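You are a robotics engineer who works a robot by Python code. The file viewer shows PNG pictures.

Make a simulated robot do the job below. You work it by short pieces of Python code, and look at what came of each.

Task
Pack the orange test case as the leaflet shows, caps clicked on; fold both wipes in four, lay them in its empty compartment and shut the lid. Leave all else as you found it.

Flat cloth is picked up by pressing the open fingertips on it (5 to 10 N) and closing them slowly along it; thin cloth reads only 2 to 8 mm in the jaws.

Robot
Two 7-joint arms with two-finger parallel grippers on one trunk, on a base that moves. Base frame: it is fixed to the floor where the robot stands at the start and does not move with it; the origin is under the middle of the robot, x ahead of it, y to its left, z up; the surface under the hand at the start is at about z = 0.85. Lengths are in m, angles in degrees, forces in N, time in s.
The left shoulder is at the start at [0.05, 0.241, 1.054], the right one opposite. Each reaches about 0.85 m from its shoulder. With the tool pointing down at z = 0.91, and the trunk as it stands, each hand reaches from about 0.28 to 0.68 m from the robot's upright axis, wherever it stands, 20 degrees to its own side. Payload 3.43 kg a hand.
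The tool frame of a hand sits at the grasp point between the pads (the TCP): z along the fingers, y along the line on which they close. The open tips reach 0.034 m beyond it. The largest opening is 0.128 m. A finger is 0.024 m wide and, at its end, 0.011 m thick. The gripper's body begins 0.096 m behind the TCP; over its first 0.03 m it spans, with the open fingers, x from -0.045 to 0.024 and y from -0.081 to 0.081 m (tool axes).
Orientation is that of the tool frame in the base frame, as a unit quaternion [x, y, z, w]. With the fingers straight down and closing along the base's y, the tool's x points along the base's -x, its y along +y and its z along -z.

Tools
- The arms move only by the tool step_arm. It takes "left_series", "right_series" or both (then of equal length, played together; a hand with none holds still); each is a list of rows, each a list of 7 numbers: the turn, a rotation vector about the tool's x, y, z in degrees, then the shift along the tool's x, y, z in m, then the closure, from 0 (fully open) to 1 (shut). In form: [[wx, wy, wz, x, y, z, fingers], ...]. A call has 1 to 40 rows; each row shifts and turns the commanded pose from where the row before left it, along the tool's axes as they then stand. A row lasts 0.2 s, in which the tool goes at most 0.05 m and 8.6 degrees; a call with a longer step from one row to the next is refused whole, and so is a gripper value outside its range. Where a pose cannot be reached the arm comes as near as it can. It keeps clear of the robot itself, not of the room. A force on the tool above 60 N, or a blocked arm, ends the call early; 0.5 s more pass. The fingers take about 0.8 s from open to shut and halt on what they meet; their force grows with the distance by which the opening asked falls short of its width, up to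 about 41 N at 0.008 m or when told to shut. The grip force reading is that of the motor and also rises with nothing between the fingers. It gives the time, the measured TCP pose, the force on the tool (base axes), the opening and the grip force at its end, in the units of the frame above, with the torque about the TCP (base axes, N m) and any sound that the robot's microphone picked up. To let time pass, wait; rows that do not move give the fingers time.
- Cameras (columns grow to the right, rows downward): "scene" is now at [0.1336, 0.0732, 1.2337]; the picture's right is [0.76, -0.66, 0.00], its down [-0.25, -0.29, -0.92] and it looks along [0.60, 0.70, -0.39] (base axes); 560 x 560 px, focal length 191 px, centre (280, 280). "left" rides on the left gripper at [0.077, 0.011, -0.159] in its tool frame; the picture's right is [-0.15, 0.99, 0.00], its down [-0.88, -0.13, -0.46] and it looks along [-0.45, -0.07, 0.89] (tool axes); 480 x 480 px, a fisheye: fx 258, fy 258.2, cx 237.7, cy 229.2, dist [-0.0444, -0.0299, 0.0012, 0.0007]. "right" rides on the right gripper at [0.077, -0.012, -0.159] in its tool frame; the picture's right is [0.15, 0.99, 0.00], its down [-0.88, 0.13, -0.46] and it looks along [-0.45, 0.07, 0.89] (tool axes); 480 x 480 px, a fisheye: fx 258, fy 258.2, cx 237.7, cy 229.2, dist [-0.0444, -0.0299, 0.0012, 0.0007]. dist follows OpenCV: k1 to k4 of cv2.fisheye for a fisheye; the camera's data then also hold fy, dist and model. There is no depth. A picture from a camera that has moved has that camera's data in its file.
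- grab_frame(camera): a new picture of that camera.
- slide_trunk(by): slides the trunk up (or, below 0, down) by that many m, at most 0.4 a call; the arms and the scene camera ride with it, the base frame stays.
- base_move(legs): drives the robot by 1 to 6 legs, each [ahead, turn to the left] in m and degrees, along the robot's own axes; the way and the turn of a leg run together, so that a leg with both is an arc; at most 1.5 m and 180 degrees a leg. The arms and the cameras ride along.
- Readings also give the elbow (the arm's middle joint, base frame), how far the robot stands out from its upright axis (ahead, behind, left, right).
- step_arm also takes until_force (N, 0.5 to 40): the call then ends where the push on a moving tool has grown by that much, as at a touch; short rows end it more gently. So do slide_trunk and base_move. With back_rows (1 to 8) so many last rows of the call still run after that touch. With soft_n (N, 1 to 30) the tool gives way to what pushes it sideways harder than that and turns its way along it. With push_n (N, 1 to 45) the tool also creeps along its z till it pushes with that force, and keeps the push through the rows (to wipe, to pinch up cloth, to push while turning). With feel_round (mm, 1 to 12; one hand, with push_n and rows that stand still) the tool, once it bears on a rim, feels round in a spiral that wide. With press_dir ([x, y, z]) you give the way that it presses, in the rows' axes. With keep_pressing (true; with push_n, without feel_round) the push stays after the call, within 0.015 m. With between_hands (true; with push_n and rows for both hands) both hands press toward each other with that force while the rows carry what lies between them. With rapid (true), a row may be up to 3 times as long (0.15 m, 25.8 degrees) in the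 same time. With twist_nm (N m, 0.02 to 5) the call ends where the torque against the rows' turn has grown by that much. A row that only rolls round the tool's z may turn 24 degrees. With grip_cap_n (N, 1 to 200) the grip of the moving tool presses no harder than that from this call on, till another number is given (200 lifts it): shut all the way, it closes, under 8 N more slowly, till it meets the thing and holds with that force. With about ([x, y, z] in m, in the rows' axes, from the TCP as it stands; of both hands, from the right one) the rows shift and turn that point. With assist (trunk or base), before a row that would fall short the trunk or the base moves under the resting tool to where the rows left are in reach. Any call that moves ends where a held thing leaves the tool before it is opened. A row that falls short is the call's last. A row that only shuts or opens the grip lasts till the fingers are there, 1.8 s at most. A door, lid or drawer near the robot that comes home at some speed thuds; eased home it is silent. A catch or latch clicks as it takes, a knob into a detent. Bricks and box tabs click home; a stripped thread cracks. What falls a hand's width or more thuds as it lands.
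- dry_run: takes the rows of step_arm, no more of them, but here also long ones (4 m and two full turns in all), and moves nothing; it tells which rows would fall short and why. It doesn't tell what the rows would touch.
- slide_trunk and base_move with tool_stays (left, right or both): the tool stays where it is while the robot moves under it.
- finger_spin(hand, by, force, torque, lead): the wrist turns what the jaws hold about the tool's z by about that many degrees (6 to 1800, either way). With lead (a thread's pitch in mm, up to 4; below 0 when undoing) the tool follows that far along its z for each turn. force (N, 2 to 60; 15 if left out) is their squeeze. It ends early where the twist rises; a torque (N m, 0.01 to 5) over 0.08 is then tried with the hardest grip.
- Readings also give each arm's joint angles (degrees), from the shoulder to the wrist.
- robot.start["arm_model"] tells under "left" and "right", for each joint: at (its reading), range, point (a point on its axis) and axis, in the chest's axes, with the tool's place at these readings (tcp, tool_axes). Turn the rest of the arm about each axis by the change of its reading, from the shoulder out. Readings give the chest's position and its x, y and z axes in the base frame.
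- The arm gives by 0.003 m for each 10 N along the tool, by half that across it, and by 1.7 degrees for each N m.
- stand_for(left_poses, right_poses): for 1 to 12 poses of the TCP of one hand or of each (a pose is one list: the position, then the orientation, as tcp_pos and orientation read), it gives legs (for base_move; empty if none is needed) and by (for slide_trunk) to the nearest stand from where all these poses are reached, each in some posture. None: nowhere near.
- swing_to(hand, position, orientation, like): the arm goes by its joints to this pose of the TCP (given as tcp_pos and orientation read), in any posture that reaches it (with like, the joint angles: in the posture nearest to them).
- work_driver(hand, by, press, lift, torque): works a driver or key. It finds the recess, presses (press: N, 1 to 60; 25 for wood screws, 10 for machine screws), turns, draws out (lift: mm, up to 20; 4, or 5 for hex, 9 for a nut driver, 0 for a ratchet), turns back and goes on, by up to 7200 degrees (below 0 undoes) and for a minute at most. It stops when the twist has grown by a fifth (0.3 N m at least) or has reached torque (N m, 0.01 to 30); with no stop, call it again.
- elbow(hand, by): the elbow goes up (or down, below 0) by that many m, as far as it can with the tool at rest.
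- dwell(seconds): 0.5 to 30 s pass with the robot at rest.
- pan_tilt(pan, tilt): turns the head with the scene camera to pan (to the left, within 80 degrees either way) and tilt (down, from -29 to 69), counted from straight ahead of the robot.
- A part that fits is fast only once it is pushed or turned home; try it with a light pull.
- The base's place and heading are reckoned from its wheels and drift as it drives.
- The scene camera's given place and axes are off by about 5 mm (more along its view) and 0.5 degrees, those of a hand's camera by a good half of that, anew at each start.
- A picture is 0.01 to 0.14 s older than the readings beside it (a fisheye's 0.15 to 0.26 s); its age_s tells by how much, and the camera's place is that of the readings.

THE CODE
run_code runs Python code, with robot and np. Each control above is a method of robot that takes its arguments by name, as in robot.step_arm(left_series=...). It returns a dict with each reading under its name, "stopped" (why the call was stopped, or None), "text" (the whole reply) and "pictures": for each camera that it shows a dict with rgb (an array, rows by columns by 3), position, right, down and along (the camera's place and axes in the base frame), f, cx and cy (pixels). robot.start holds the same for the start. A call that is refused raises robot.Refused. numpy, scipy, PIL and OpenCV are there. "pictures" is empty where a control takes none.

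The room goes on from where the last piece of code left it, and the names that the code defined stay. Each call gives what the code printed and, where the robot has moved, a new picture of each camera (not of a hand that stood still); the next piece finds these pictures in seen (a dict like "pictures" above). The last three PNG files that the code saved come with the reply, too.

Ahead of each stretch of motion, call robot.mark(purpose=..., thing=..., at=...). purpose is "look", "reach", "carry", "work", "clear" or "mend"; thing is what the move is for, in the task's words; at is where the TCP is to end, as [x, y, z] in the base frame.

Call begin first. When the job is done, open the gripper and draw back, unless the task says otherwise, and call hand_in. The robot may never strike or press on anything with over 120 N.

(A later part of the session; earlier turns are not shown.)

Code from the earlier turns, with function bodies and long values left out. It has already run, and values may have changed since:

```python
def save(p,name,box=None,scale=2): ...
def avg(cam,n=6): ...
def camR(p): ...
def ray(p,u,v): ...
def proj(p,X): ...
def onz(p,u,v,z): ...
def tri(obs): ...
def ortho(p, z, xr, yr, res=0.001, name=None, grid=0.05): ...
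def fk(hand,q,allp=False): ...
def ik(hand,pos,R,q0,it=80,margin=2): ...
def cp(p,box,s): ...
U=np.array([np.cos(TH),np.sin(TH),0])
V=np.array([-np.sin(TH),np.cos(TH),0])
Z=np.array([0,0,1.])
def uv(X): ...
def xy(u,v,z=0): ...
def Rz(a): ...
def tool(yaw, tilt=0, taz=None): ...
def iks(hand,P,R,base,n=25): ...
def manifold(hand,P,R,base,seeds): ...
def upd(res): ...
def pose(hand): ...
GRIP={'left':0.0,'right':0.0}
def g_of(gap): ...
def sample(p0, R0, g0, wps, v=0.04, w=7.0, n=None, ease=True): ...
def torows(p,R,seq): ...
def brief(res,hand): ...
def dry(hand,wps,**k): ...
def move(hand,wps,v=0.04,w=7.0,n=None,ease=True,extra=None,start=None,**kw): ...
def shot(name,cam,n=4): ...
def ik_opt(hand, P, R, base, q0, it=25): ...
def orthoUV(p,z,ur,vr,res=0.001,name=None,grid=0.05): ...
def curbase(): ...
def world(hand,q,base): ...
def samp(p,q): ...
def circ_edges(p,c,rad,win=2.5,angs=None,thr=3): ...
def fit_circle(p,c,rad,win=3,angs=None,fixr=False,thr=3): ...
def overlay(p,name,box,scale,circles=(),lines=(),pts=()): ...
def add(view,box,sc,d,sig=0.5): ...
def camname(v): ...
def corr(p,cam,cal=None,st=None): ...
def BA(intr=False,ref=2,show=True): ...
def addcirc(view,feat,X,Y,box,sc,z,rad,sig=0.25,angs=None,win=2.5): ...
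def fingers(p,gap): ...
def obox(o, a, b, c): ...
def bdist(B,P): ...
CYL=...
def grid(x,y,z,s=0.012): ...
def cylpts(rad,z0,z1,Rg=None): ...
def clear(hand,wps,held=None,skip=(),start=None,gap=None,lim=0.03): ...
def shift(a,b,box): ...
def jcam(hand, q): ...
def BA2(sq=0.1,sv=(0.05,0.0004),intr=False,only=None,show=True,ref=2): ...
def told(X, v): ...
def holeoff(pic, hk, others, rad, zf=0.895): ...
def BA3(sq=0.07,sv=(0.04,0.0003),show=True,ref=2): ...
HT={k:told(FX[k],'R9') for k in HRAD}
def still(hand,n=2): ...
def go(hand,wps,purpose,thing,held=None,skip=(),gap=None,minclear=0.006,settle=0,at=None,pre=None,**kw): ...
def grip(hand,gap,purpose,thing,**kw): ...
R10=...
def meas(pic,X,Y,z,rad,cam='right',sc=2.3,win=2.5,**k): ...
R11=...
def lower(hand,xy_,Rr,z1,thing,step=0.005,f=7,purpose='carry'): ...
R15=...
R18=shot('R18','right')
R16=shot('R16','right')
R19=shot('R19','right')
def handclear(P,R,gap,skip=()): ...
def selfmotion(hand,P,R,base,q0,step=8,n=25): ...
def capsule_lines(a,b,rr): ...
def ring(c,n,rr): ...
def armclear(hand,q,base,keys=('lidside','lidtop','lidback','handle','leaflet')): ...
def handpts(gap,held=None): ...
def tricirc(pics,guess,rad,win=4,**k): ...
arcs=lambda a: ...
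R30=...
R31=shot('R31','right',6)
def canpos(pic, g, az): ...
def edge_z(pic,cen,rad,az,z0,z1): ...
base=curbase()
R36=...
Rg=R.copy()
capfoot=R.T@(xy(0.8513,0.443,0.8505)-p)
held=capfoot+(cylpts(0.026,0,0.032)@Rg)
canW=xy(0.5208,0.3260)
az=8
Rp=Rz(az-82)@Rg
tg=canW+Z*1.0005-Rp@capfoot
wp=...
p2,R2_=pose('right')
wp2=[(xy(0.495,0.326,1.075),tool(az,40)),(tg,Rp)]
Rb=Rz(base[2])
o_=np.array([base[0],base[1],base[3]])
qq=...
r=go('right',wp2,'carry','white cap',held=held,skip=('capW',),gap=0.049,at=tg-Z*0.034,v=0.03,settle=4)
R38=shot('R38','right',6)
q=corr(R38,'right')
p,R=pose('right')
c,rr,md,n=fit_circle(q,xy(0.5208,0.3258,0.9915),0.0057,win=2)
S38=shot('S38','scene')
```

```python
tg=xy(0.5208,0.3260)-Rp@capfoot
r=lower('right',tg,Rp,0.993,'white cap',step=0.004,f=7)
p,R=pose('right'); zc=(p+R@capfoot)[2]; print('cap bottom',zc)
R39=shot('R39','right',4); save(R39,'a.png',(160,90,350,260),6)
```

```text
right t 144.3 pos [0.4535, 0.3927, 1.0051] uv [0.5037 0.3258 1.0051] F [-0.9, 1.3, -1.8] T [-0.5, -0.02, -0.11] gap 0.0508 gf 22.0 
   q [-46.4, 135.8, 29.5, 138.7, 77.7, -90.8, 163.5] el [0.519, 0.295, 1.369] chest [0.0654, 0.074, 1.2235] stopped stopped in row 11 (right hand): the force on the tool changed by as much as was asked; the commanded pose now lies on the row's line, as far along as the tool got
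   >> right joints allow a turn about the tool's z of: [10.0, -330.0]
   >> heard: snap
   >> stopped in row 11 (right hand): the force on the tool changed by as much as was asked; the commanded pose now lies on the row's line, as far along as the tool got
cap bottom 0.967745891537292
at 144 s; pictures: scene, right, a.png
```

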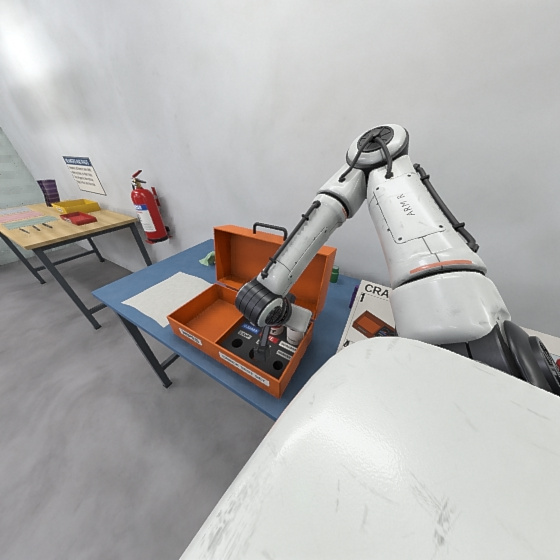

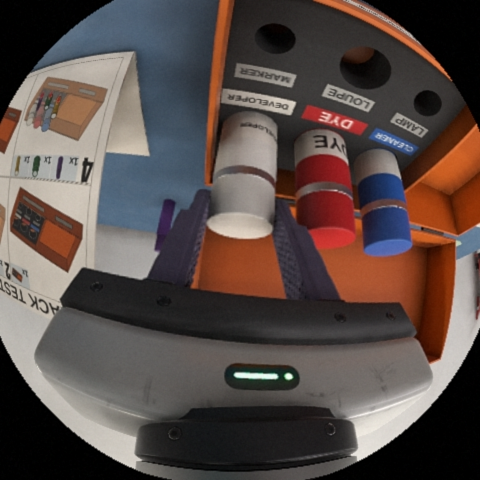

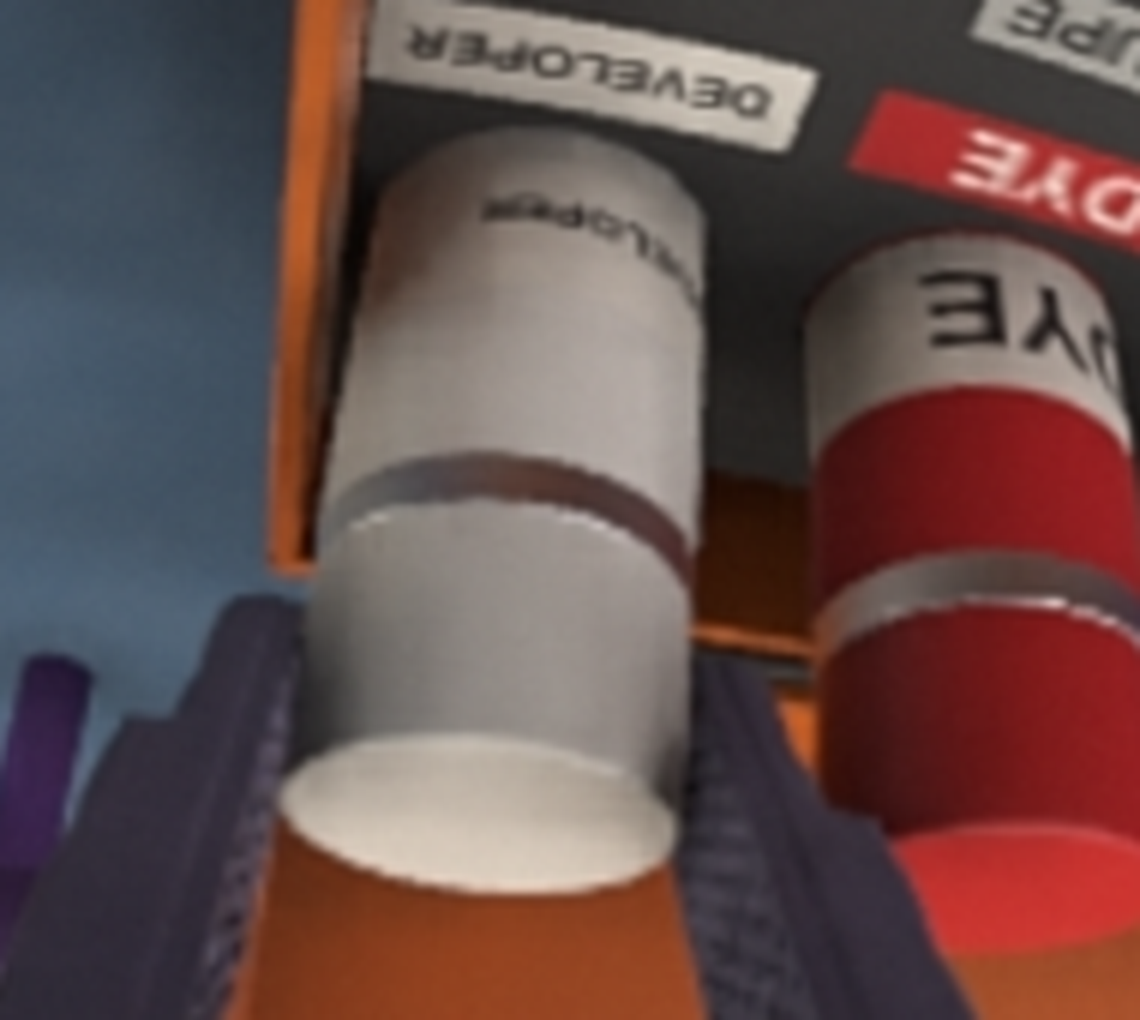

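```python
p,R=pose('right'); dn=R.T@-Z
robot.mark(purpose='work',thing='white cap',at=[p[0],p[1],p[2]+0.006])
r=upd(robot.step_arm(right_series=[[0,0,0,*(-dn*0.0035),1.0]]*2+[[0,0,0,0,0,0,1.0]]*3)); brief(r,'right')
R40=shot('R40','right',4); sh=shift(R39,R40,(222,118,272,190)); print(sh, shift(R39,R40,(300,105,365,135)))
save(np.hstack([R39['rgb'][90:250,190:300],R40['rgb'][90:250,190:300]]),'a.png',None,5.5)
if abs(sh[0][1])<1.5:
    robot.mark(purpose='clear',thing='white cap',at=p.tolist())
    r=upd(robot.step_arm(right_series=[[0,0,0,*(dn*0.004),1.0]]*2+[[0,0,0,0,0,0,1.0],[0,0,0,0,0,0,g_of(0.060)]])); GRIP['right']=g_of(0.060); brief(r,'right')
    CYL['canW']=(0.5208,0.326,.026,.999); del CYL['capW']
```

```text
right t 145.3 pos [0.4526, 0.3929, 1.0121] uv [0.5029 0.3261 1.0121] F [0.2, 0.5, -5.2] T [-0.42, -0.33, -0.17] gap 0.0508 gf 22.3 
   q [-45.1, 135.7, 29.9, 138.8, 78.9, -91.3, 162.7] el [0.519, 0.292, 1.373] chest [0.0655, 0.0741, 1.2236] stopped None
   >> right joints allow a turn about the tool's z of: [10.0, -330.0]
(array([-0.28, -0.13], dtype=float32), 0.98) (array([-1.94, -4.53], dtype=float32), 0.988)
right t 146.6 pos [0.4531, 0.3928, 1.0042] uv [0.5034 0.3259 1.0042] F [-0.1, 0.9, -0.6] T [-0.48, 0.03, -0.03] gap 0.0598 gf 0.1 
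   q [-46.4, 135.8, 29.4, 138.4, 77.9, -90.5, 163.1] el [0.519, 0.295, 1.369] chest [0.0653, 0.0739, 1.2236] stopped None
   >> right joints allow a turn about the tool's z of: [10.0, -330.0]
at 147 s; pictures: scene, right, a.png
```

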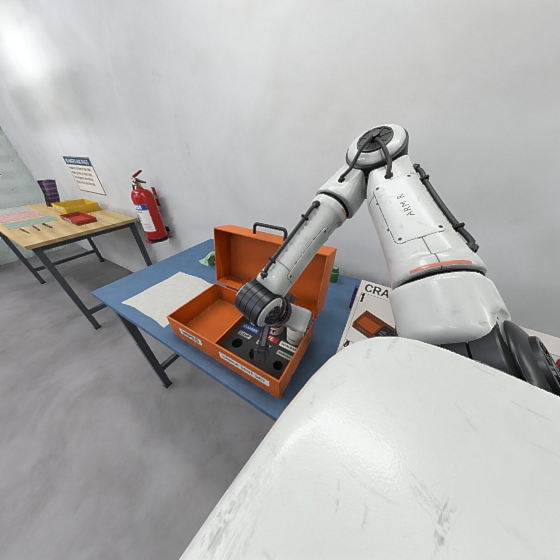

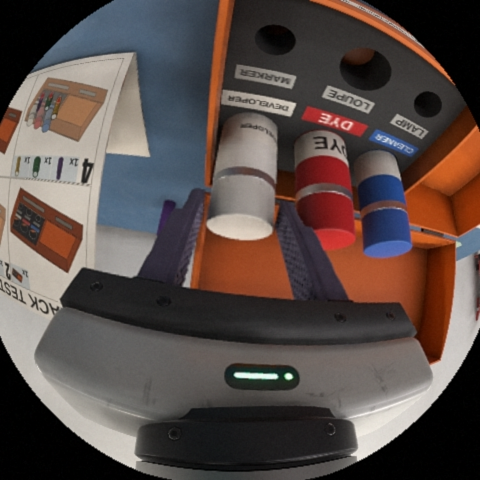

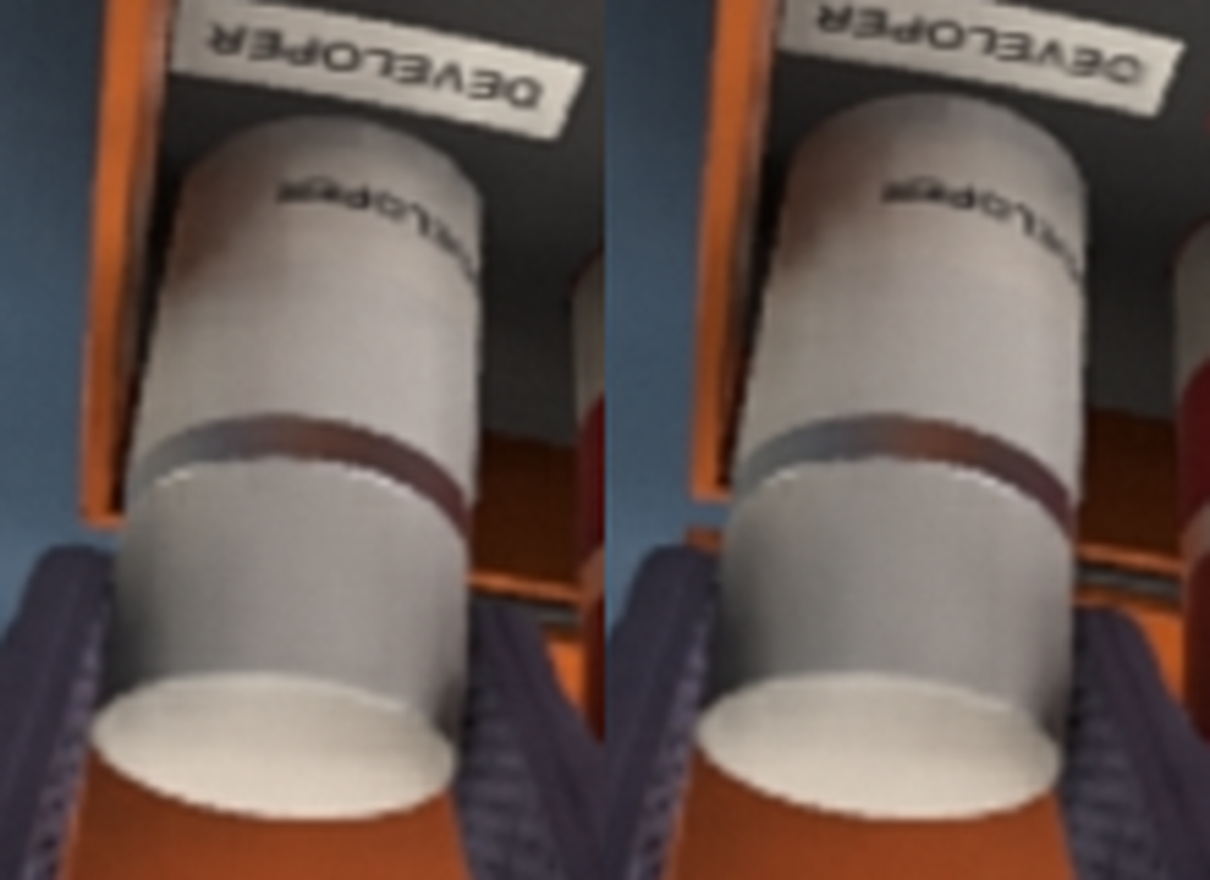

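```python
R41=shot('R41','right',4)
print('lamp top'); Xl=tricirc([R15,R16,R19,R18],xy(0.98,-0.119,0.962),0.018,win=5); Xl=tricirc([R15,R16,R19,R18],Xl,0.018,win=2)
print('loupe top'); Xo=tricirc([R11,R30,R36],xy(0.97,0.329,0.922),0.015,win=5); Xo=tricirc([R11,R30,R36],Xo,0.015,win=2)
print('marker top'); Xm=tricirc([R10,R11,R30,R31],xy(0.81,0.2035,0.952),0.0103,win=4); Xm=tricirc([R10,R11,R30,R31],Xm,0.0103,win=2)
overlay(corr(R16,'right'),'a.png',(15,80,135,160),9,circles=[(Xl,.018),(np.r_[Xl[:2],.85],.015),(Xl-Z*.025,.018)])
overlay(corr(R36,'right'),'b.png',(40,65,140,180),9,circles=[(Xo,.015),(np.r_[Xo[:2],.85],.02),(Xo-Z*.02,.02)])
overlay(corr(R31,'right'),'c.png',(245,60,370,195),7,circles=[(Xm,.0103),(np.r_[Xm[:2],.85],.012),(Xm-Z*.03,.012)])
```

```text
lamp top
[ 0.9834 -0.1198  0.9614] [[0.2, 0.1], [0.8, -0.4], [-1.1, 0.6], [0.1, -0.2]] [(np.float64(0.0197), np.float64(0.12), [0.9834, -0.12]), (np.float64(0.0197), np.float64(0.18), [0.9839, -0.1197]), (np.float64(0.018), np.float64(0.45), [0.9816, -0.12]), (np.float64(0.0196), np.float64(0.13), [0.9832, -0.1195])]
[ 0.9853 -0.12    0.9584] [[0.1, -0.1], [0.3, 0.1], [-0.4, 0.4], [-0.0, -0.3]] [(np.float64(0.0197), np.float64(0.12), [0.9837, -0.12]), (np.float64(0.0181), np.float64(0.43), [0.9826, -0.1201]), (np.float64(0.0181), np.float64(0.34), [0.9821, -0.1201]), (np.float64(0.0196), np.float64(0.12), [0.9835, -0.1195])]
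loupe top
[0.9633 0.3256 0.9273] [[1.3, -0.2], [-1.6, 0.1], [0.4, -0.9]] [(np.float64(0.0134), np.float64(0.69), [0.9669, 0.33]), (np.float64(0.0154), np.float64(0.55), [0.9647, 0.3291]), (np.float64(0.0155), np.float64(0.6), [0.9741, 0.3324])]
[0.9617 0.3244 0.9284] [[0.7, -0.2], [-1.1, 0.5], [0.1, -0.9]] [(np.float64(0.0147), np.float64(0.68), [0.9628, 0.3255]), (np.float64(0.0152), np.float64(0.48), [0.9612, 0.3241]), (np.float64(0.0146), np.float64(0.63), [0.9647, 0.3266])]
marker top
[0.8104 0.2027 0.9565] [[0.1, -0.3], [-0.6, -0.4], [-0.4, 0.7], [0.4, 0.6]] [(np.float64(0.0102), np.float64(0.25), [0.8092, 0.2032]), (np.float64(0.0104), np.float64(0.33), [0.8075, 0.203]), (np.float64(0.0113), np.float64(0.19), [0.809, 0.2028]), (np.float64(0.0111), np.float64(0.2), [0.8082, 0.203])]
[0.8106 0.2025 0.9569] [[0.1, -0.4], [-0.4, -0.5], [-0.3, 0.7], [-0.8, 1.0]] [(np.float64(0.01), np.float64(0.25), [0.8105, 0.203]), (np.float64(0.0101), np.float64(0.3), [0.8099, 0.2028]), (np.float64(0.0109), np.float64(0.14), [0.8106, 0.2022]), (np.float64(0.0108), np.float64(0.19), [0.8104, 0.2022])]
at 147 s; pictures: a.png, b.png, c.png
```

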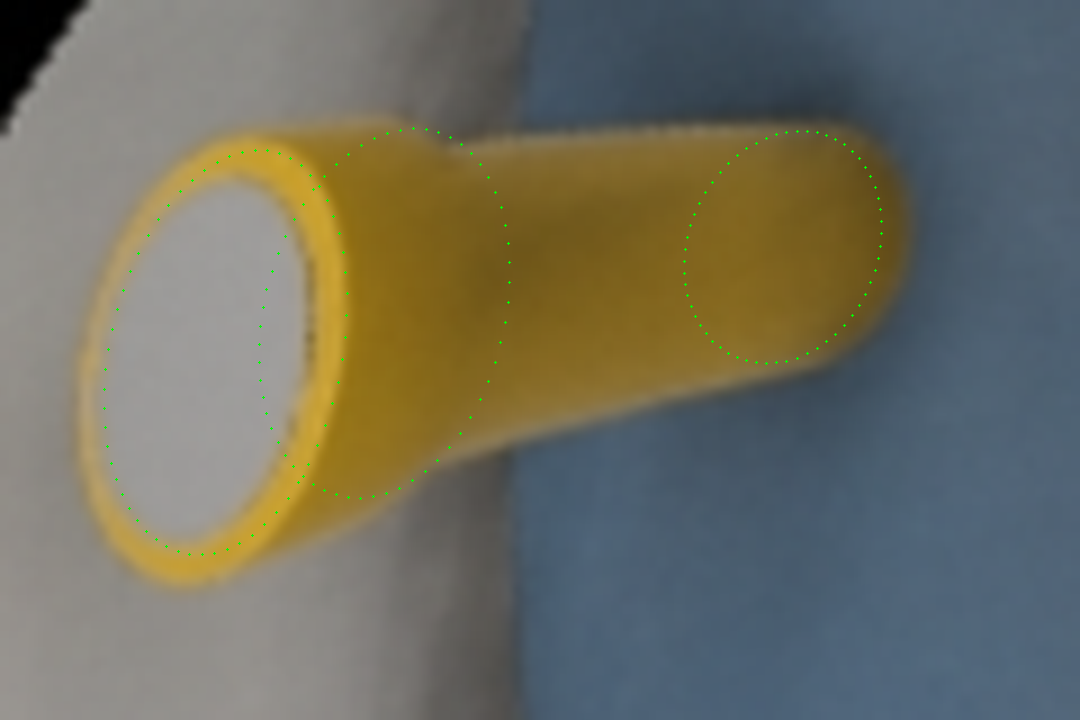

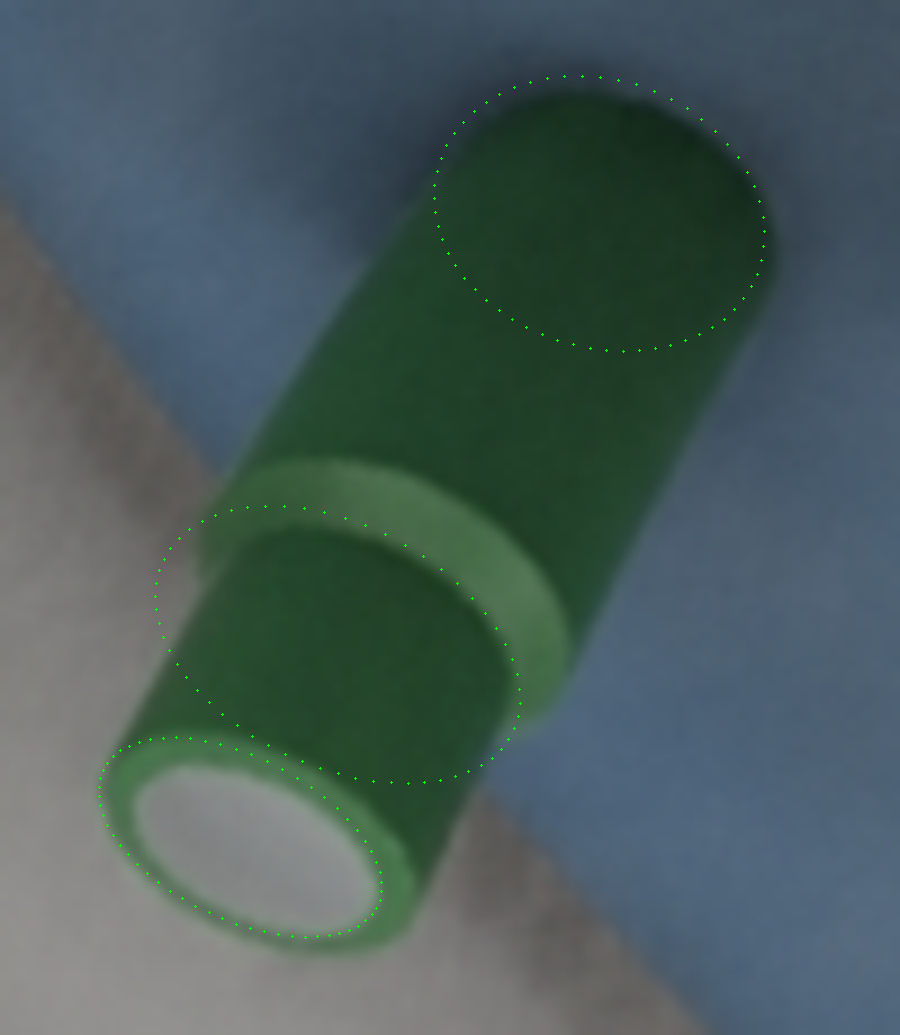

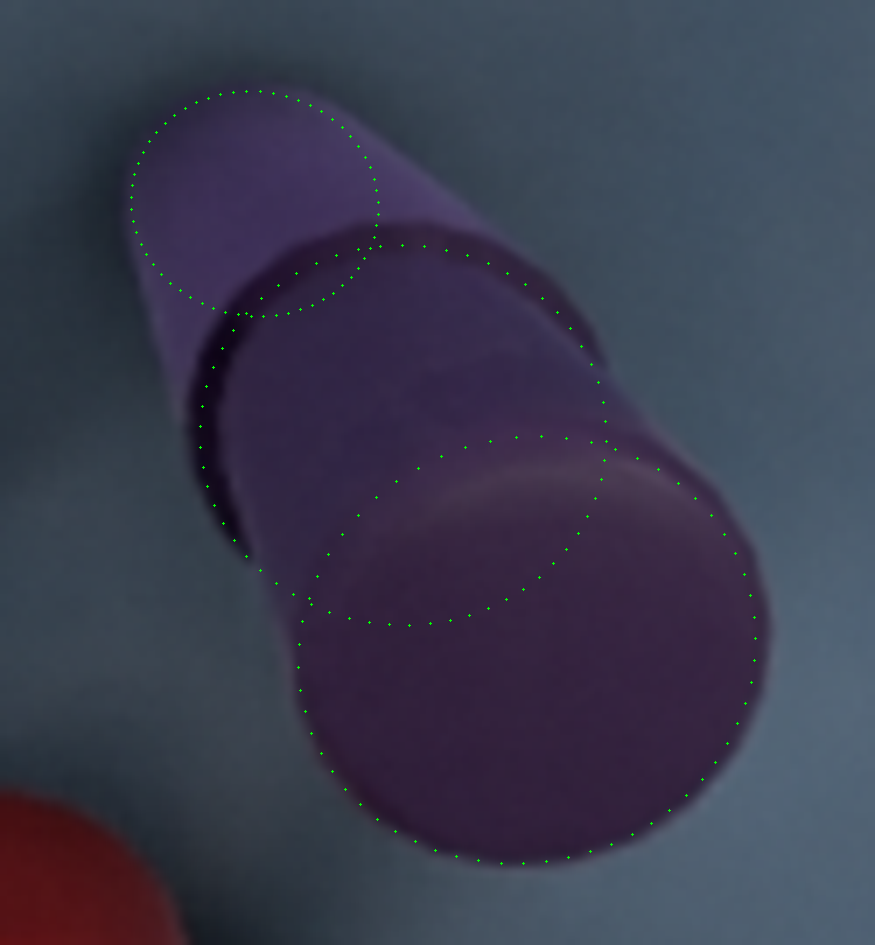

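```python
CYL['lamp']=(0.983,-0.1198,.02,.962); CYL['loupe']=(0.9635,0.3275,.021,.925); CYL['mirror']=(0.8105,0.2027,.013,.958)
p,R=pose('right')
for tl in (22,26):
    Rl=tool(-8,tl); Pg=xy(0.983,-0.1198,0.948)-Rl[:,2]*0.022
    wp=[(p-R[:,2]*0.04+Z*0.025,R),(xy(0.495,0.30,1.14),tool(12,22,5)),(xy(0.62,0.15,1.2),tool(8,14),g_of(0.07)),(xy(0.83,-0.03,1.15),tool(-4,tl-2)),(Pg-Rl[:,2]*0.06+Z*0.01,Rl)]
    clear('right',wp+[(Pg,Rl)]); dry('right',wp+[(Pg,Rl)])
    o=selfmotion('right',Pg,Rl,base,[60,110,-90,40,120,-50,10],step=14,n=8); print([(q.round(0).astype(int).tolist(),armclear('right',q,base)[0]) for q in o[::3]])
for nm,h_,tl,zz in (('lamp',HT['hLa'],24,0.955),('loupe',HT['hLo'],28,0.922)):
    for az in (60,80,98,115):
        Rp=tool(az,tl); tg=np.r_[h_[:2],zz]-Rp[:,2]*0.024
        o=selfmotion('right',tg,Rp,base,[-30,120,20,120,100,-60,40],step=14,n=5); print(nm,az,[q.round(0).astype(int).tolist() for q in o[::4]])
```

```text
clear: {'canW': (0.003, 'finger', [0.491, 0.327, 1.021]), 'canR': (0.004, 'finger', [0.499, 0.326, 1.01]), 'lamp': (0.015, 'finger', [0.974, -0.117, 0.974])}
24 rows: every row is in reach
[([42, 107, -119, 34, 164, -48, 5], 0.108), ([60, 110, -115, 34, 137, -51, 12], 0.089), ([82, 113, -106, 34, 104, -59, 18], 0.053), ([105, 115, -95, 34, 72, -69, 18], 0.012), ([129, 115, -83, 34, 41, -77, 12], -0.02)]
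clear: {'canW': (0.003, 'finger', [0.491, 0.327, 1.021]), 'canR': (0.004, 'finger', [0.499, 0.326, 1.01]), 'lamp': (0.015, 'finger', [0.972, -0.117, 0.973])}
24 rows: every row is in reach
[([35, 111, -114, 45, 164, -37, 7], 0.132), ([55, 115, -112, 45, 133, -42, 19], 0.109), ([79, 118, -105, 45, 101, -52, 25], 0.066), ([103, 120, -97, 45, 71, -65, 25], 0.012), ([128, 121, -86, 45, 42, -76, 17], -0.029)]
lamp 60 [[-66, 128, 55, 125, 69, -74, 105], [-45, 144, 29, 125, 77, -53, 112]]
lamp 80 [[-66, 119, 55, 128, 67, -67, 81], [-43, 135, 26, 128, 71, -47, 90]]
lamp 98 [[-66, 112, 56, 127, 70, -60, 55], [-41, 127, 23, 127, 74, -41, 63]]
lamp 115 [[-66, 108, 56, 124, 79, -55, 29], [-41, 120, 24, 124, 85, -39, 32], [-32, 146, 2, 124, 103, -12, 28]]
loupe 60 [[-65, 125, 44, 141, 52, -76, 122], [-47, 146, 20, 141, 53, -56, 139]]
loupe 80 []
loupe 98 [[-66, 98, 45, 142, 50, -59, 62], [-38, 111, 13, 142, 47, -49, 74], [-33, 138, -2, 142, 28, -31, 109]]
loupe 115 [[-66, 91, 47, 138, 62, -53, 31], [-29, 95, 9, 138, 62, -49, 33], [-26, 122, -5, 138, 51, -25, 59]]
at 147 s; pictures: scene
```

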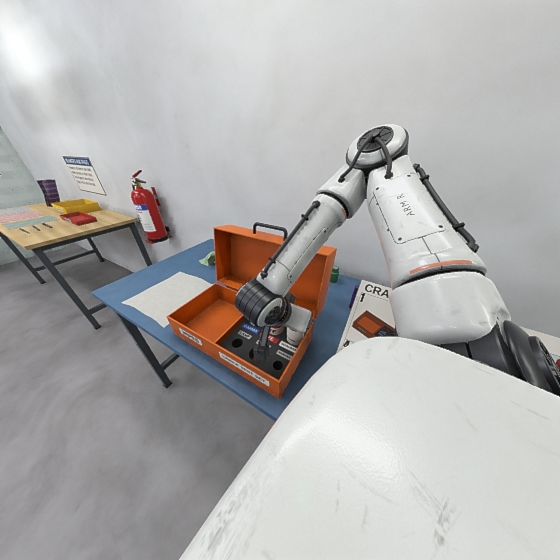

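```python
Rl=tool(-8,24); Pg=xy(0.983,-0.1198,0.948)-Rl[:,2]*0.022
wp=[(p-R[:,2]*0.02+Z*0.015,R),(p-R[:,2]*0.04+Z*0.035,R),(xy(0.495,0.30,1.14),tool(12,22,5)),(xy(0.62,0.15,1.2),tool(8,14),g_of(0.07)),(xy(0.83,-0.03,1.15),tool(-4,22)),(Pg-Rl[:,2]*0.06+Z*0.005,Rl)]
r=go('right',wp,'reach','lamp',settle=4,minclear=0.002)
if r:
    print(armclear('right',r['right_joint angles'],curbase()))
    R42=shot('R42','right',6); Xl=tricirc([R15,R18,R16,R42],xy(0.9835,-0.1198,0.9614),0.0197,win=2)
    overlay(corr(R42,'right'),'a.png',(170,110,320,260),7,circles=[(Xl,.0197),(np.r_[Xl[:2],.85],.0158),(Xl-Z*.025,.0197)])
```

```text
clear: {'canW': (0.004, 'finger', [0.501, 0.326, 1.01]), 'canR': (0.005, 'finger', [0.501, 0.326, 1.01])}
right t 152.3 pos [0.9555, 0.0211, 1.0281] uv [ 0.9491 -0.1121  1.0281] F [0.5, 0.2, -1.5] T [-0.26, -0.08, 0.07] gap 0.0688 gf 0.1 
   q [85.2, 125.0, -87.1, 54.8, 81.6, -69.4, 29.2] el [0.57, -0.045, 1.239] chest [0.0653, 0.074, 1.2241] stopped None
   >> right joints allow a turn about the tool's z of: [140.0, -200.0]
   err mm [-1.6 -1.7  0.2] deg [ 0.32 -0.08 -0.14]
(0.063, 'elbow', 'leaflet')
[ 0.9831 -0.1197  0.9621] [[0.1, 0.2], [-0.0, -0.2], [0.5, -0.3], [0.2, 0.6]] [(np.float64(0.0197), np.float64(0.13), [0.9837, -0.12]), (np.float64(0.0196), np.float64(0.12), [0.9835, -0.1195]), (np.float64(0.0197), np.float64(0.2), [0.9845, -0.1197]), (np.float64(0.0184), np.float64(0.42), [0.983, -0.12])]
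at 152 s; pictures: scene, right, a.png
```

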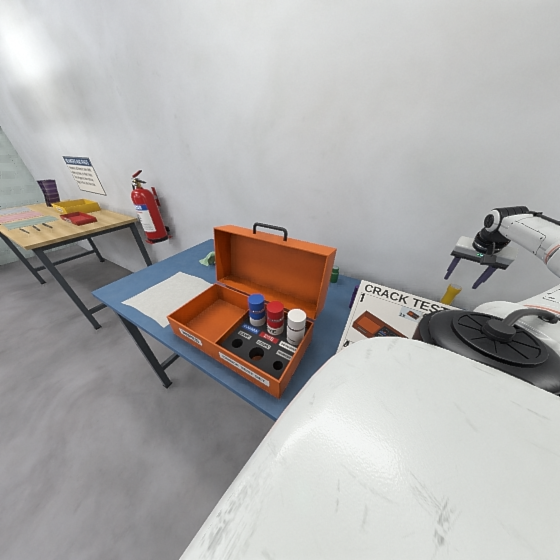

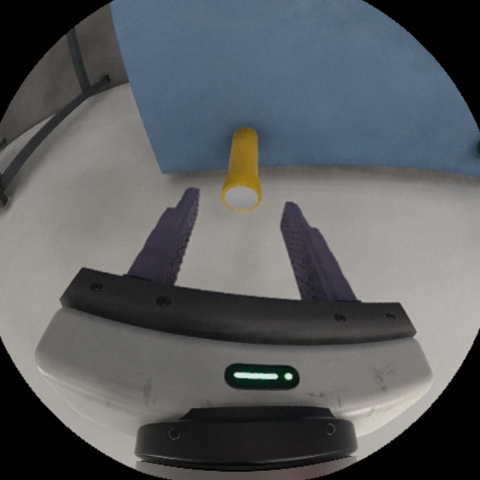

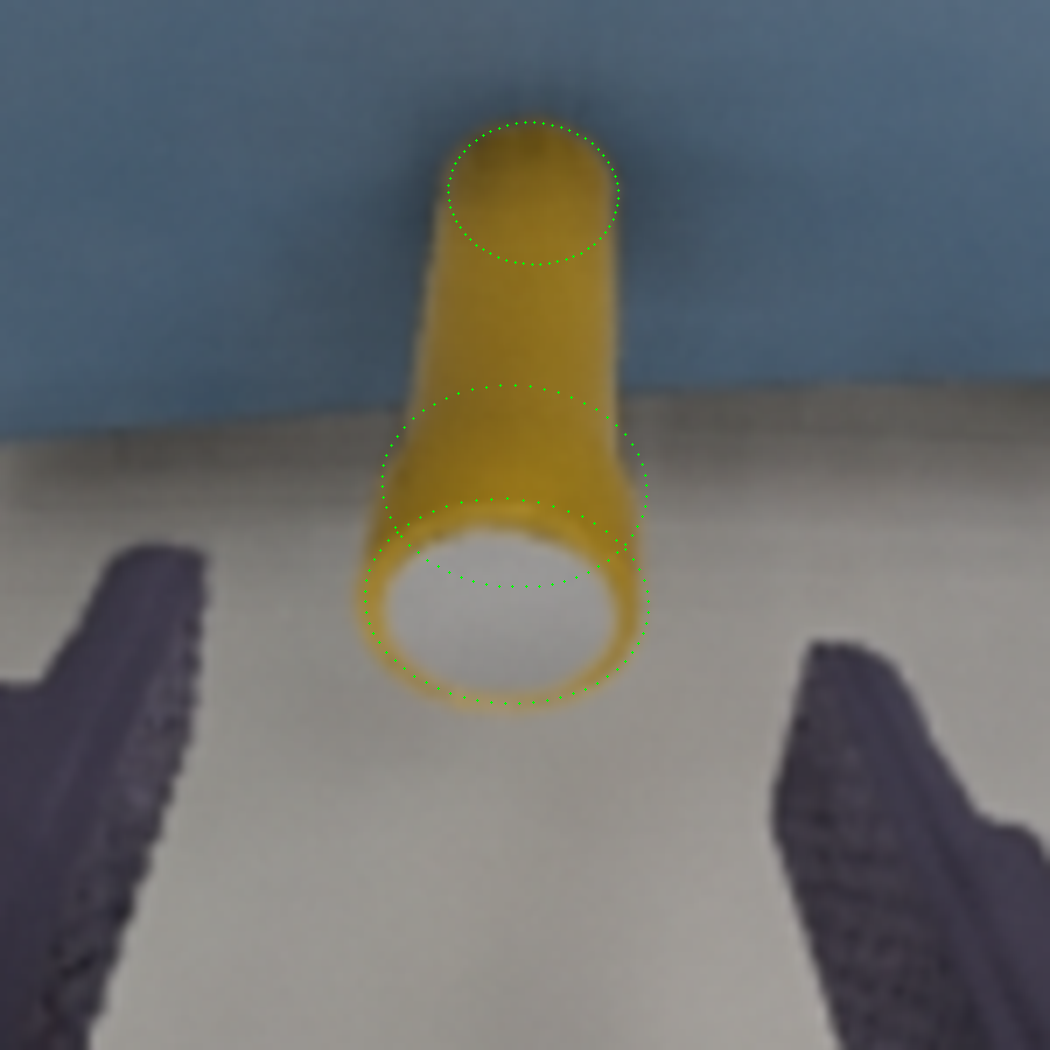

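```python
Pg=xy(0.9835,-0.1203,0.951)-Rl[:,2]*0.018
r=go('right',[(Pg,Rl,g_of(0.06))],'reach','lamp',v=0.022,skip=('lamp',))
print(armclear('right',r['right_joint angles'],curbase()))
grip('right',None,'reach','lamp',grip_cap_n=32); R43=shot('R43','right',6); q=corr(R43,'right'); p,R=pose('right')
c,rr,md,n=fit_circle(q,xy(0.9835,-0.1203,0.9618),0.0197,win=2,angs=arcs(172),fixr=True); print(uv(c).round(4),rr,md)
cb,r2,md,n=fit_circle(q,xy(0.9835,-0.1203,0.8505),0.0158,angs=np.arange(172-70,172+71,4),fixr=True); print('foot',uv(cb).round(4),md)
overlay(q,'a.png',(180,110,310,270),7,circles=[(c,rr),(cb,r2)])
```

```text
clear: {}
right t 153.8 pos [0.9838, 0.0187, 0.9678] uv [ 0.9768 -0.1184  0.9678] F [0.6, 1.6, -1.0] T [-0.51, 0.01, 0.12] gap 0.0608 gf 0.1 
   q [95.7, 116.2, -100.0, 37.5, 83.7, -62.7, 21.0] el [0.592, -0.002, 1.209] chest [0.0653, 0.0739, 1.2241] stopped None
   >> right joints allow a turn about the tool's z of: [150.0, -190.0]
   err mm [ 0.4 -0.1  0.4] deg [-0.25  0.18 -0.15]
(0.029, 'elbow', 'leaflet')
right t 154.9 pos [0.9839, 0.019, 0.9679] uv [ 0.977  -0.1181  0.9679] F [0.6, 1.6, -1.2] T [-0.54, 0.0, 0.11] gap 0.0378 gf 29.9 
   q [95.7, 116.2, -99.9, 37.5, 83.7, -62.7, 21.0] el [0.592, -0.002, 1.209] chest [0.0654, 0.0739, 1.2241] stopped None
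   >> right joints allow a turn about the tool's z of: [150.0, -190.0]
[ 0.9834 -0.1187  0.9618] 0.0197 0.6923598987220081
foot [ 0.9821 -0.1202  0.8505] 0.1017765784973997
at 155 s; pictures: scene, right, a.png
```

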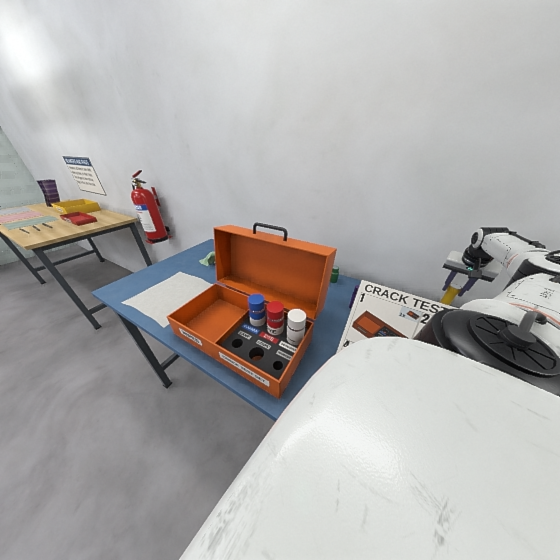

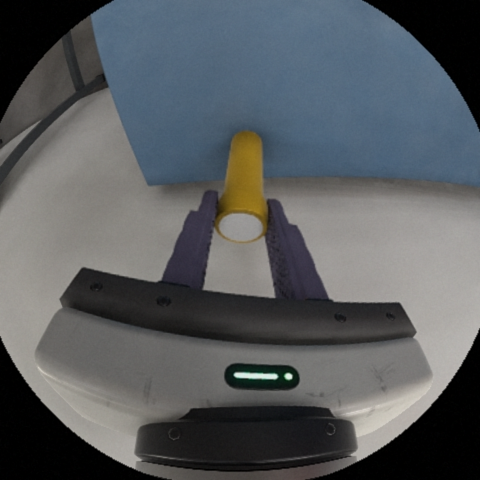

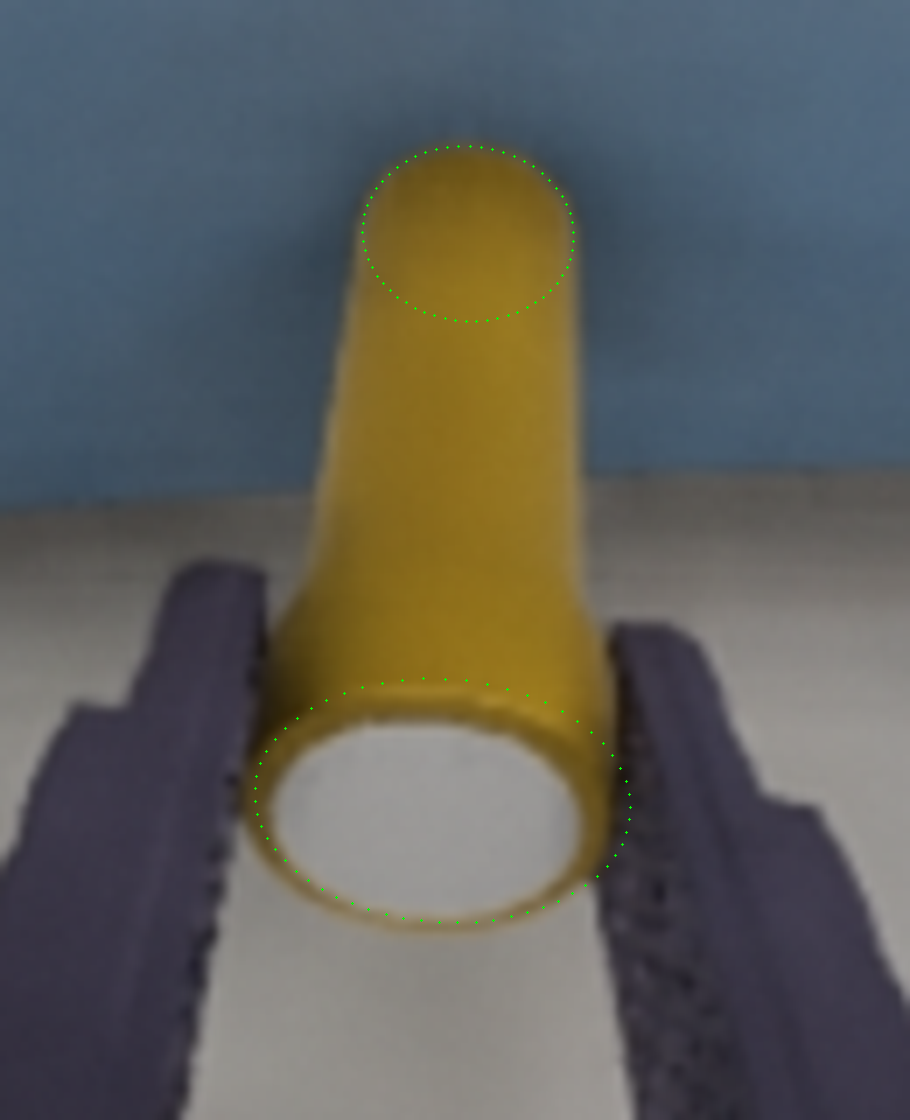

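```python
Rg=R.copy(); foot=R.T@(xy(0.9826,-0.1202,0.8505)-p); held=foot+np.vstack([cylpts(0.016,0,0.09),cylpts(0.02,0.09,0.111)])@Rg
Rp=Rz(103)@Rg; tg=HT['hLa']+Z*0.008-Rp@foot
wp=[(p+Z*0.06-U*0.012,R),(xy(0.84,0.0,1.18),tool(5,24)),(xy(0.64,0.19,1.255),tool(35,20)),(xy(0.49,0.31,1.19),tool(65,18)),(xy(0.425,0.43,1.10),tool(88,23)),(tg+Z*0.03,Rp),(tg,Rp)]
r=go('right',wp,'carry','lamp',held=held,skip=('lamp',),gap=0.039,settle=4,at=tg-Z*0.052,v=0.035)
if r and not r['stopped']:
    R44=shot('R44','right',6); q=corr(R44,'right'); p,R=pose('right')
    h=holeoff(R44,'hLa',['hLo','hM'],0.0169,zf=0.899); print(uv(h),uv(p+R@foot),shift(R43,R44,(225,125,270,200)))
    overlay(q,'a.png',(200,100,300,200),10,circles=[(h,.0169),(p+R@foot,.016)])
```

```text
clear: {'leaflet': (0.02, 'held', [0.604, 0.218, 1.25]), 'div': (0.019, 'held', [0.416, 0.467, 1.042])}
right t 162.0 pos [0.3464, 0.5196, 1.0223] uv [0.4153 0.4663 1.0223] F [0.4, 1.1, 0.0] T [-0.34, 0.03, -0.03] gap 0.0378 gf 29.4 
   q [-31.3, 132.4, 21.2, 127.1, 86.0, -42.1, 61.2] el [0.533, 0.244, 1.398] chest [0.0654, 0.074, 1.2241] stopped None
   >> right joints allow a turn about the tool's z of: [110.0, -230.0]
   err mm [-0.3 -0.7 -2.2] deg [-0.1  -0.14 -0.17]
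   hLo [-0.5  0.5  0.1] 0.0221 0.11
   hM [-0.6  0.6  0.2] 0.014 0.13
[0.41602293 0.473537   0.899     ] [0.41638253 0.47204539 0.90489003] (array([-0.47, -0.49], dtype=float32), 0.898)
at 162 s; pictures: scene, right, a.png
```

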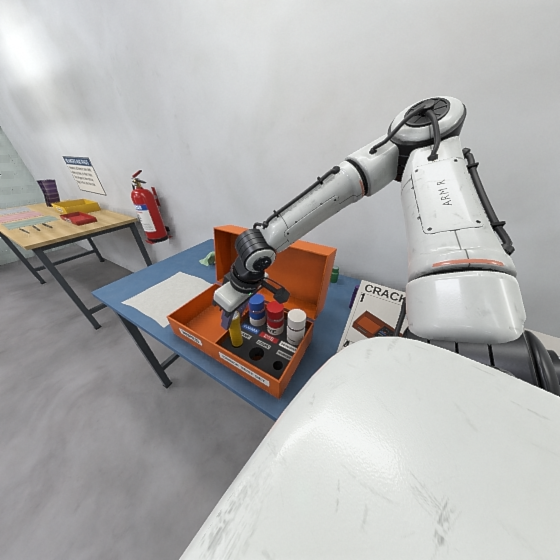

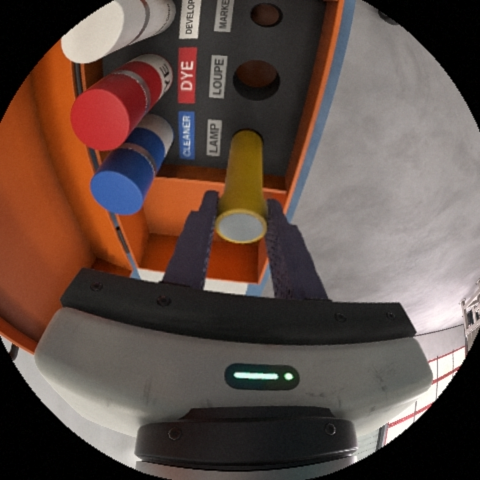

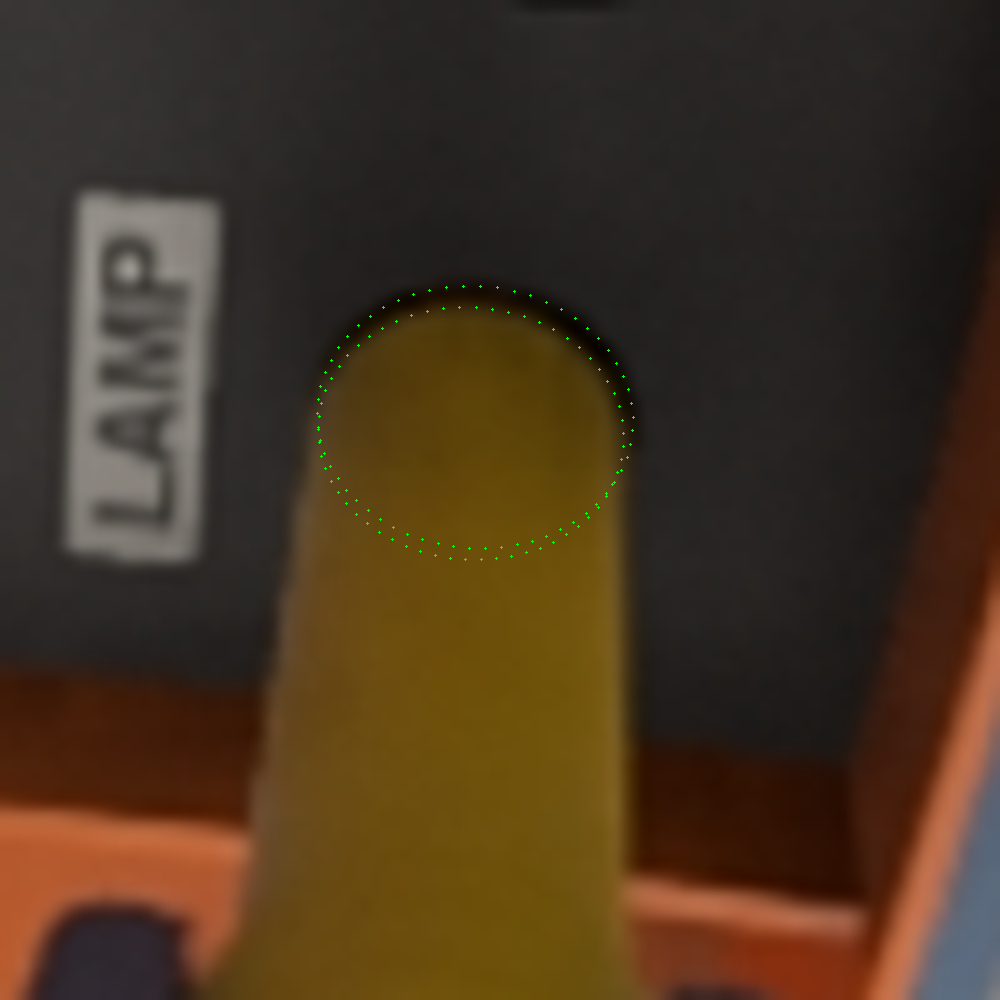

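```python
tg=h-V*0.0002-R@foot
r=lower('right',tg,R,0.962,'lamp',f=6)
```

```text
right t 165.0 pos [0.3462, 0.5218, 0.9728] uv [0.4155 0.4685 0.9728] F [-0.5, 0.3, 1.4] T [-0.32, -0.11, -0.12] gap 0.0378 gf 30.0 
   q [-40.7, 133.6, 20.9, 126.2, 73.2, -38.2, 71.0] el [0.529, 0.274, 1.378] chest [0.0653, 0.0738, 1.2241] stopped stopped in row 12 (right hand): the force on the tool changed by as much as was asked; the commanded pose now lies on the row's line, as far along as the tool got
   >> right joints allow a turn about the tool's z of: [110.0, -250.0]
   >> stopped in row 12 (right hand): the force on the tool changed by as much as was asked; the commanded pose now lies on the row's line, as far along as the tool got
at 165 s; pictures: scene, right
```

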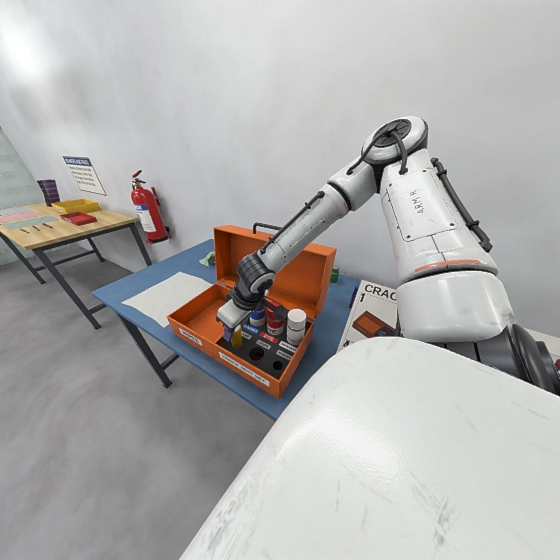

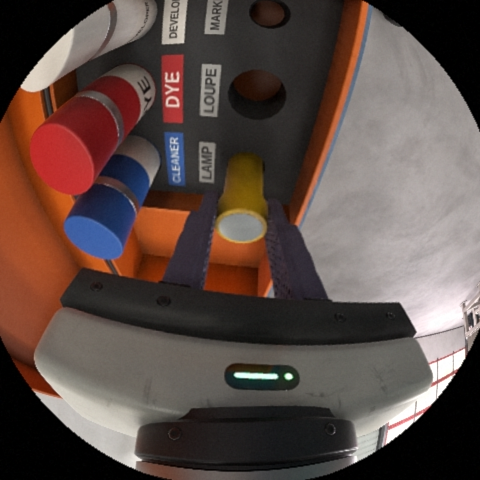

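```python
grip('right',0.056,'clear','lamp'); CYL['lamp']=(0.416,0.4733,.02,.967)
p,R=pose('right')
for az,tl in ((32,26),(35,30),(42,30)):
    Ro=tool(az,tl); Pg=xy(0.9635,0.3275,0.917)-Ro[:,2]*0.027
    o=selfmotion('right',Pg,Ro,base,[70,80,-100,40,110,-50,10],step=14,n=8); print(az,tl,[(q[:3].round(0).astype(int).tolist(),armclear('right',q,base)[:2]) for q in o[::2]])
    wp=[(p-R[:,2]*0.045+Z*0.01,R),(xy(0.48,0.32,1.14),tool(70,16)),(xy(0.63,0.19,1.195),tool(45,14),g_of(0.06)),(xy(0.83,0.24,1.11),tool(az,tl-2)),(Pg-Ro[:,2]*0.06+Z*0.005,Ro)]
    clear('right',wp+[(Pg,Ro)]); dry('right',wp+[(Pg,Ro)])
    for a2 in (20,98,115,130):
        Rp=tool(a2,tl); tg=np.r_[HT['hLo'][:2],0.922]-Rp[:,2]*0.027
        print('   place',a2,robot.dry_run(right_series=sample(p,R,0.5,[(p+Z*0.06,R),(tg+Z*0.09,Rp),(tg-Z*0.008,Rp)])[0])['text'][:150])
```

```text
right t 165.5 pos [0.3462, 0.5219, 0.9728] uv [0.4155 0.4686 0.9728] F [-0.6, 0.8, 0.8] T [-0.3, -0.1, -0.12] gap 0.0558 gf 0.0 
   q [-40.7, 133.6, 20.9, 126.2, 73.2, -38.2, 71.1] el [0.529, 0.274, 1.378] chest [0.0654, 0.074, 1.2241] stopped None
   >> right joints allow a turn about the tool's z of: [110.0, -250.0]
32 26 [([29, 72, -11], (-0.026, 'elbow')), ([37, 78, -32], (-0.003, 'elbow')), ([51, 80, -55], (0.014, 'elbow')), ([66, 82, -77], (0.026, 'elbow')), ([83, 82, -99], (0.037, 'elbow')), ([99, 81, -121], (0.048, 'elbow')), ([113, 78, -143], (0.063, 'elbow'))]
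clear: {'wallF': (0.015, 'finger', [0.415, 0.467, 0.979]), 'lamp': (0.008, 'finger', [0.415, 0.463, 0.992]), 'loupe': (0.009, 'finger', [0.951, 0.322, 0.947])}
24 rows: every row is in reach
   place 20 every row is in reach
   place 98 every row is in reach
   place 115 every row is in reach
   place 130 every row is in reach
35 30 [([15, 80, -13], (-0.005, 'elbow')), ([28, 84, -35], (0.016, 'elbow')), ([45, 85, -57], (0.026, 'elbow')), ([63, 86, -78], (0.033, 'elbow')), ([82, 86, -99], (0.039, 'elbow')), ([100, 85, -120], (0.046, 'elbow')), ([117, 84, -141], (0.055, 'elbow'))]
clear: {'wallF': (0.015, 'finger', [0.415, 0.467, 0.979]), 'lamp': (0.008, 'finger', [0.415, 0.463, 0.992]), 'loupe': (0.009, 'finger', [0.949, 0.321, 0.945])}
24 rows: every row is in reach
   place 20 every row is in reach
   place 98 right hand would fall short: row 5 (row 5: joint 4 at its end (1 is at the shoulder); short by 0.01 m and 1.0 degrees; another posture of the arm reac
   place 115 every row is in reach
   place 130 every row is in reach
42 30 [([13, 81, -13], (0.002, 'elbow')), ([26, 85, -35], (0.02, 'elbow')), ([44, 86, -57], (0.029, 'elbow')), ([62, 87, -78], (0.034, 'elbow')), ([80, 87, -98], (0.039, 'elbow')), ([99, 86, -119], (0.045, 'elbow')), ([117, 85, -140], (0.052, 'elbow'))]
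clear: {'wallF': (0.015, 'finger', [0.415, 0.467, 0.979]), 'lamp': (0.008, 'finger', [0.415, 0.463, 0.992]), 'loupe': (0.009, 'finger', [0.946, 0.316, 0.957])}
24 rows: every row is in reach
   place 20 every row is in reach
   place 98 right hand would fall short: row 5 (row 5: joint 4 at its end (1 is at the shoulder); short by 0.01 m and 1.0 degrees; another posture of the arm reac
   place 115 every row is in reach
   place 130 every row is in reach
at 166 s; pictures: scene, right
```

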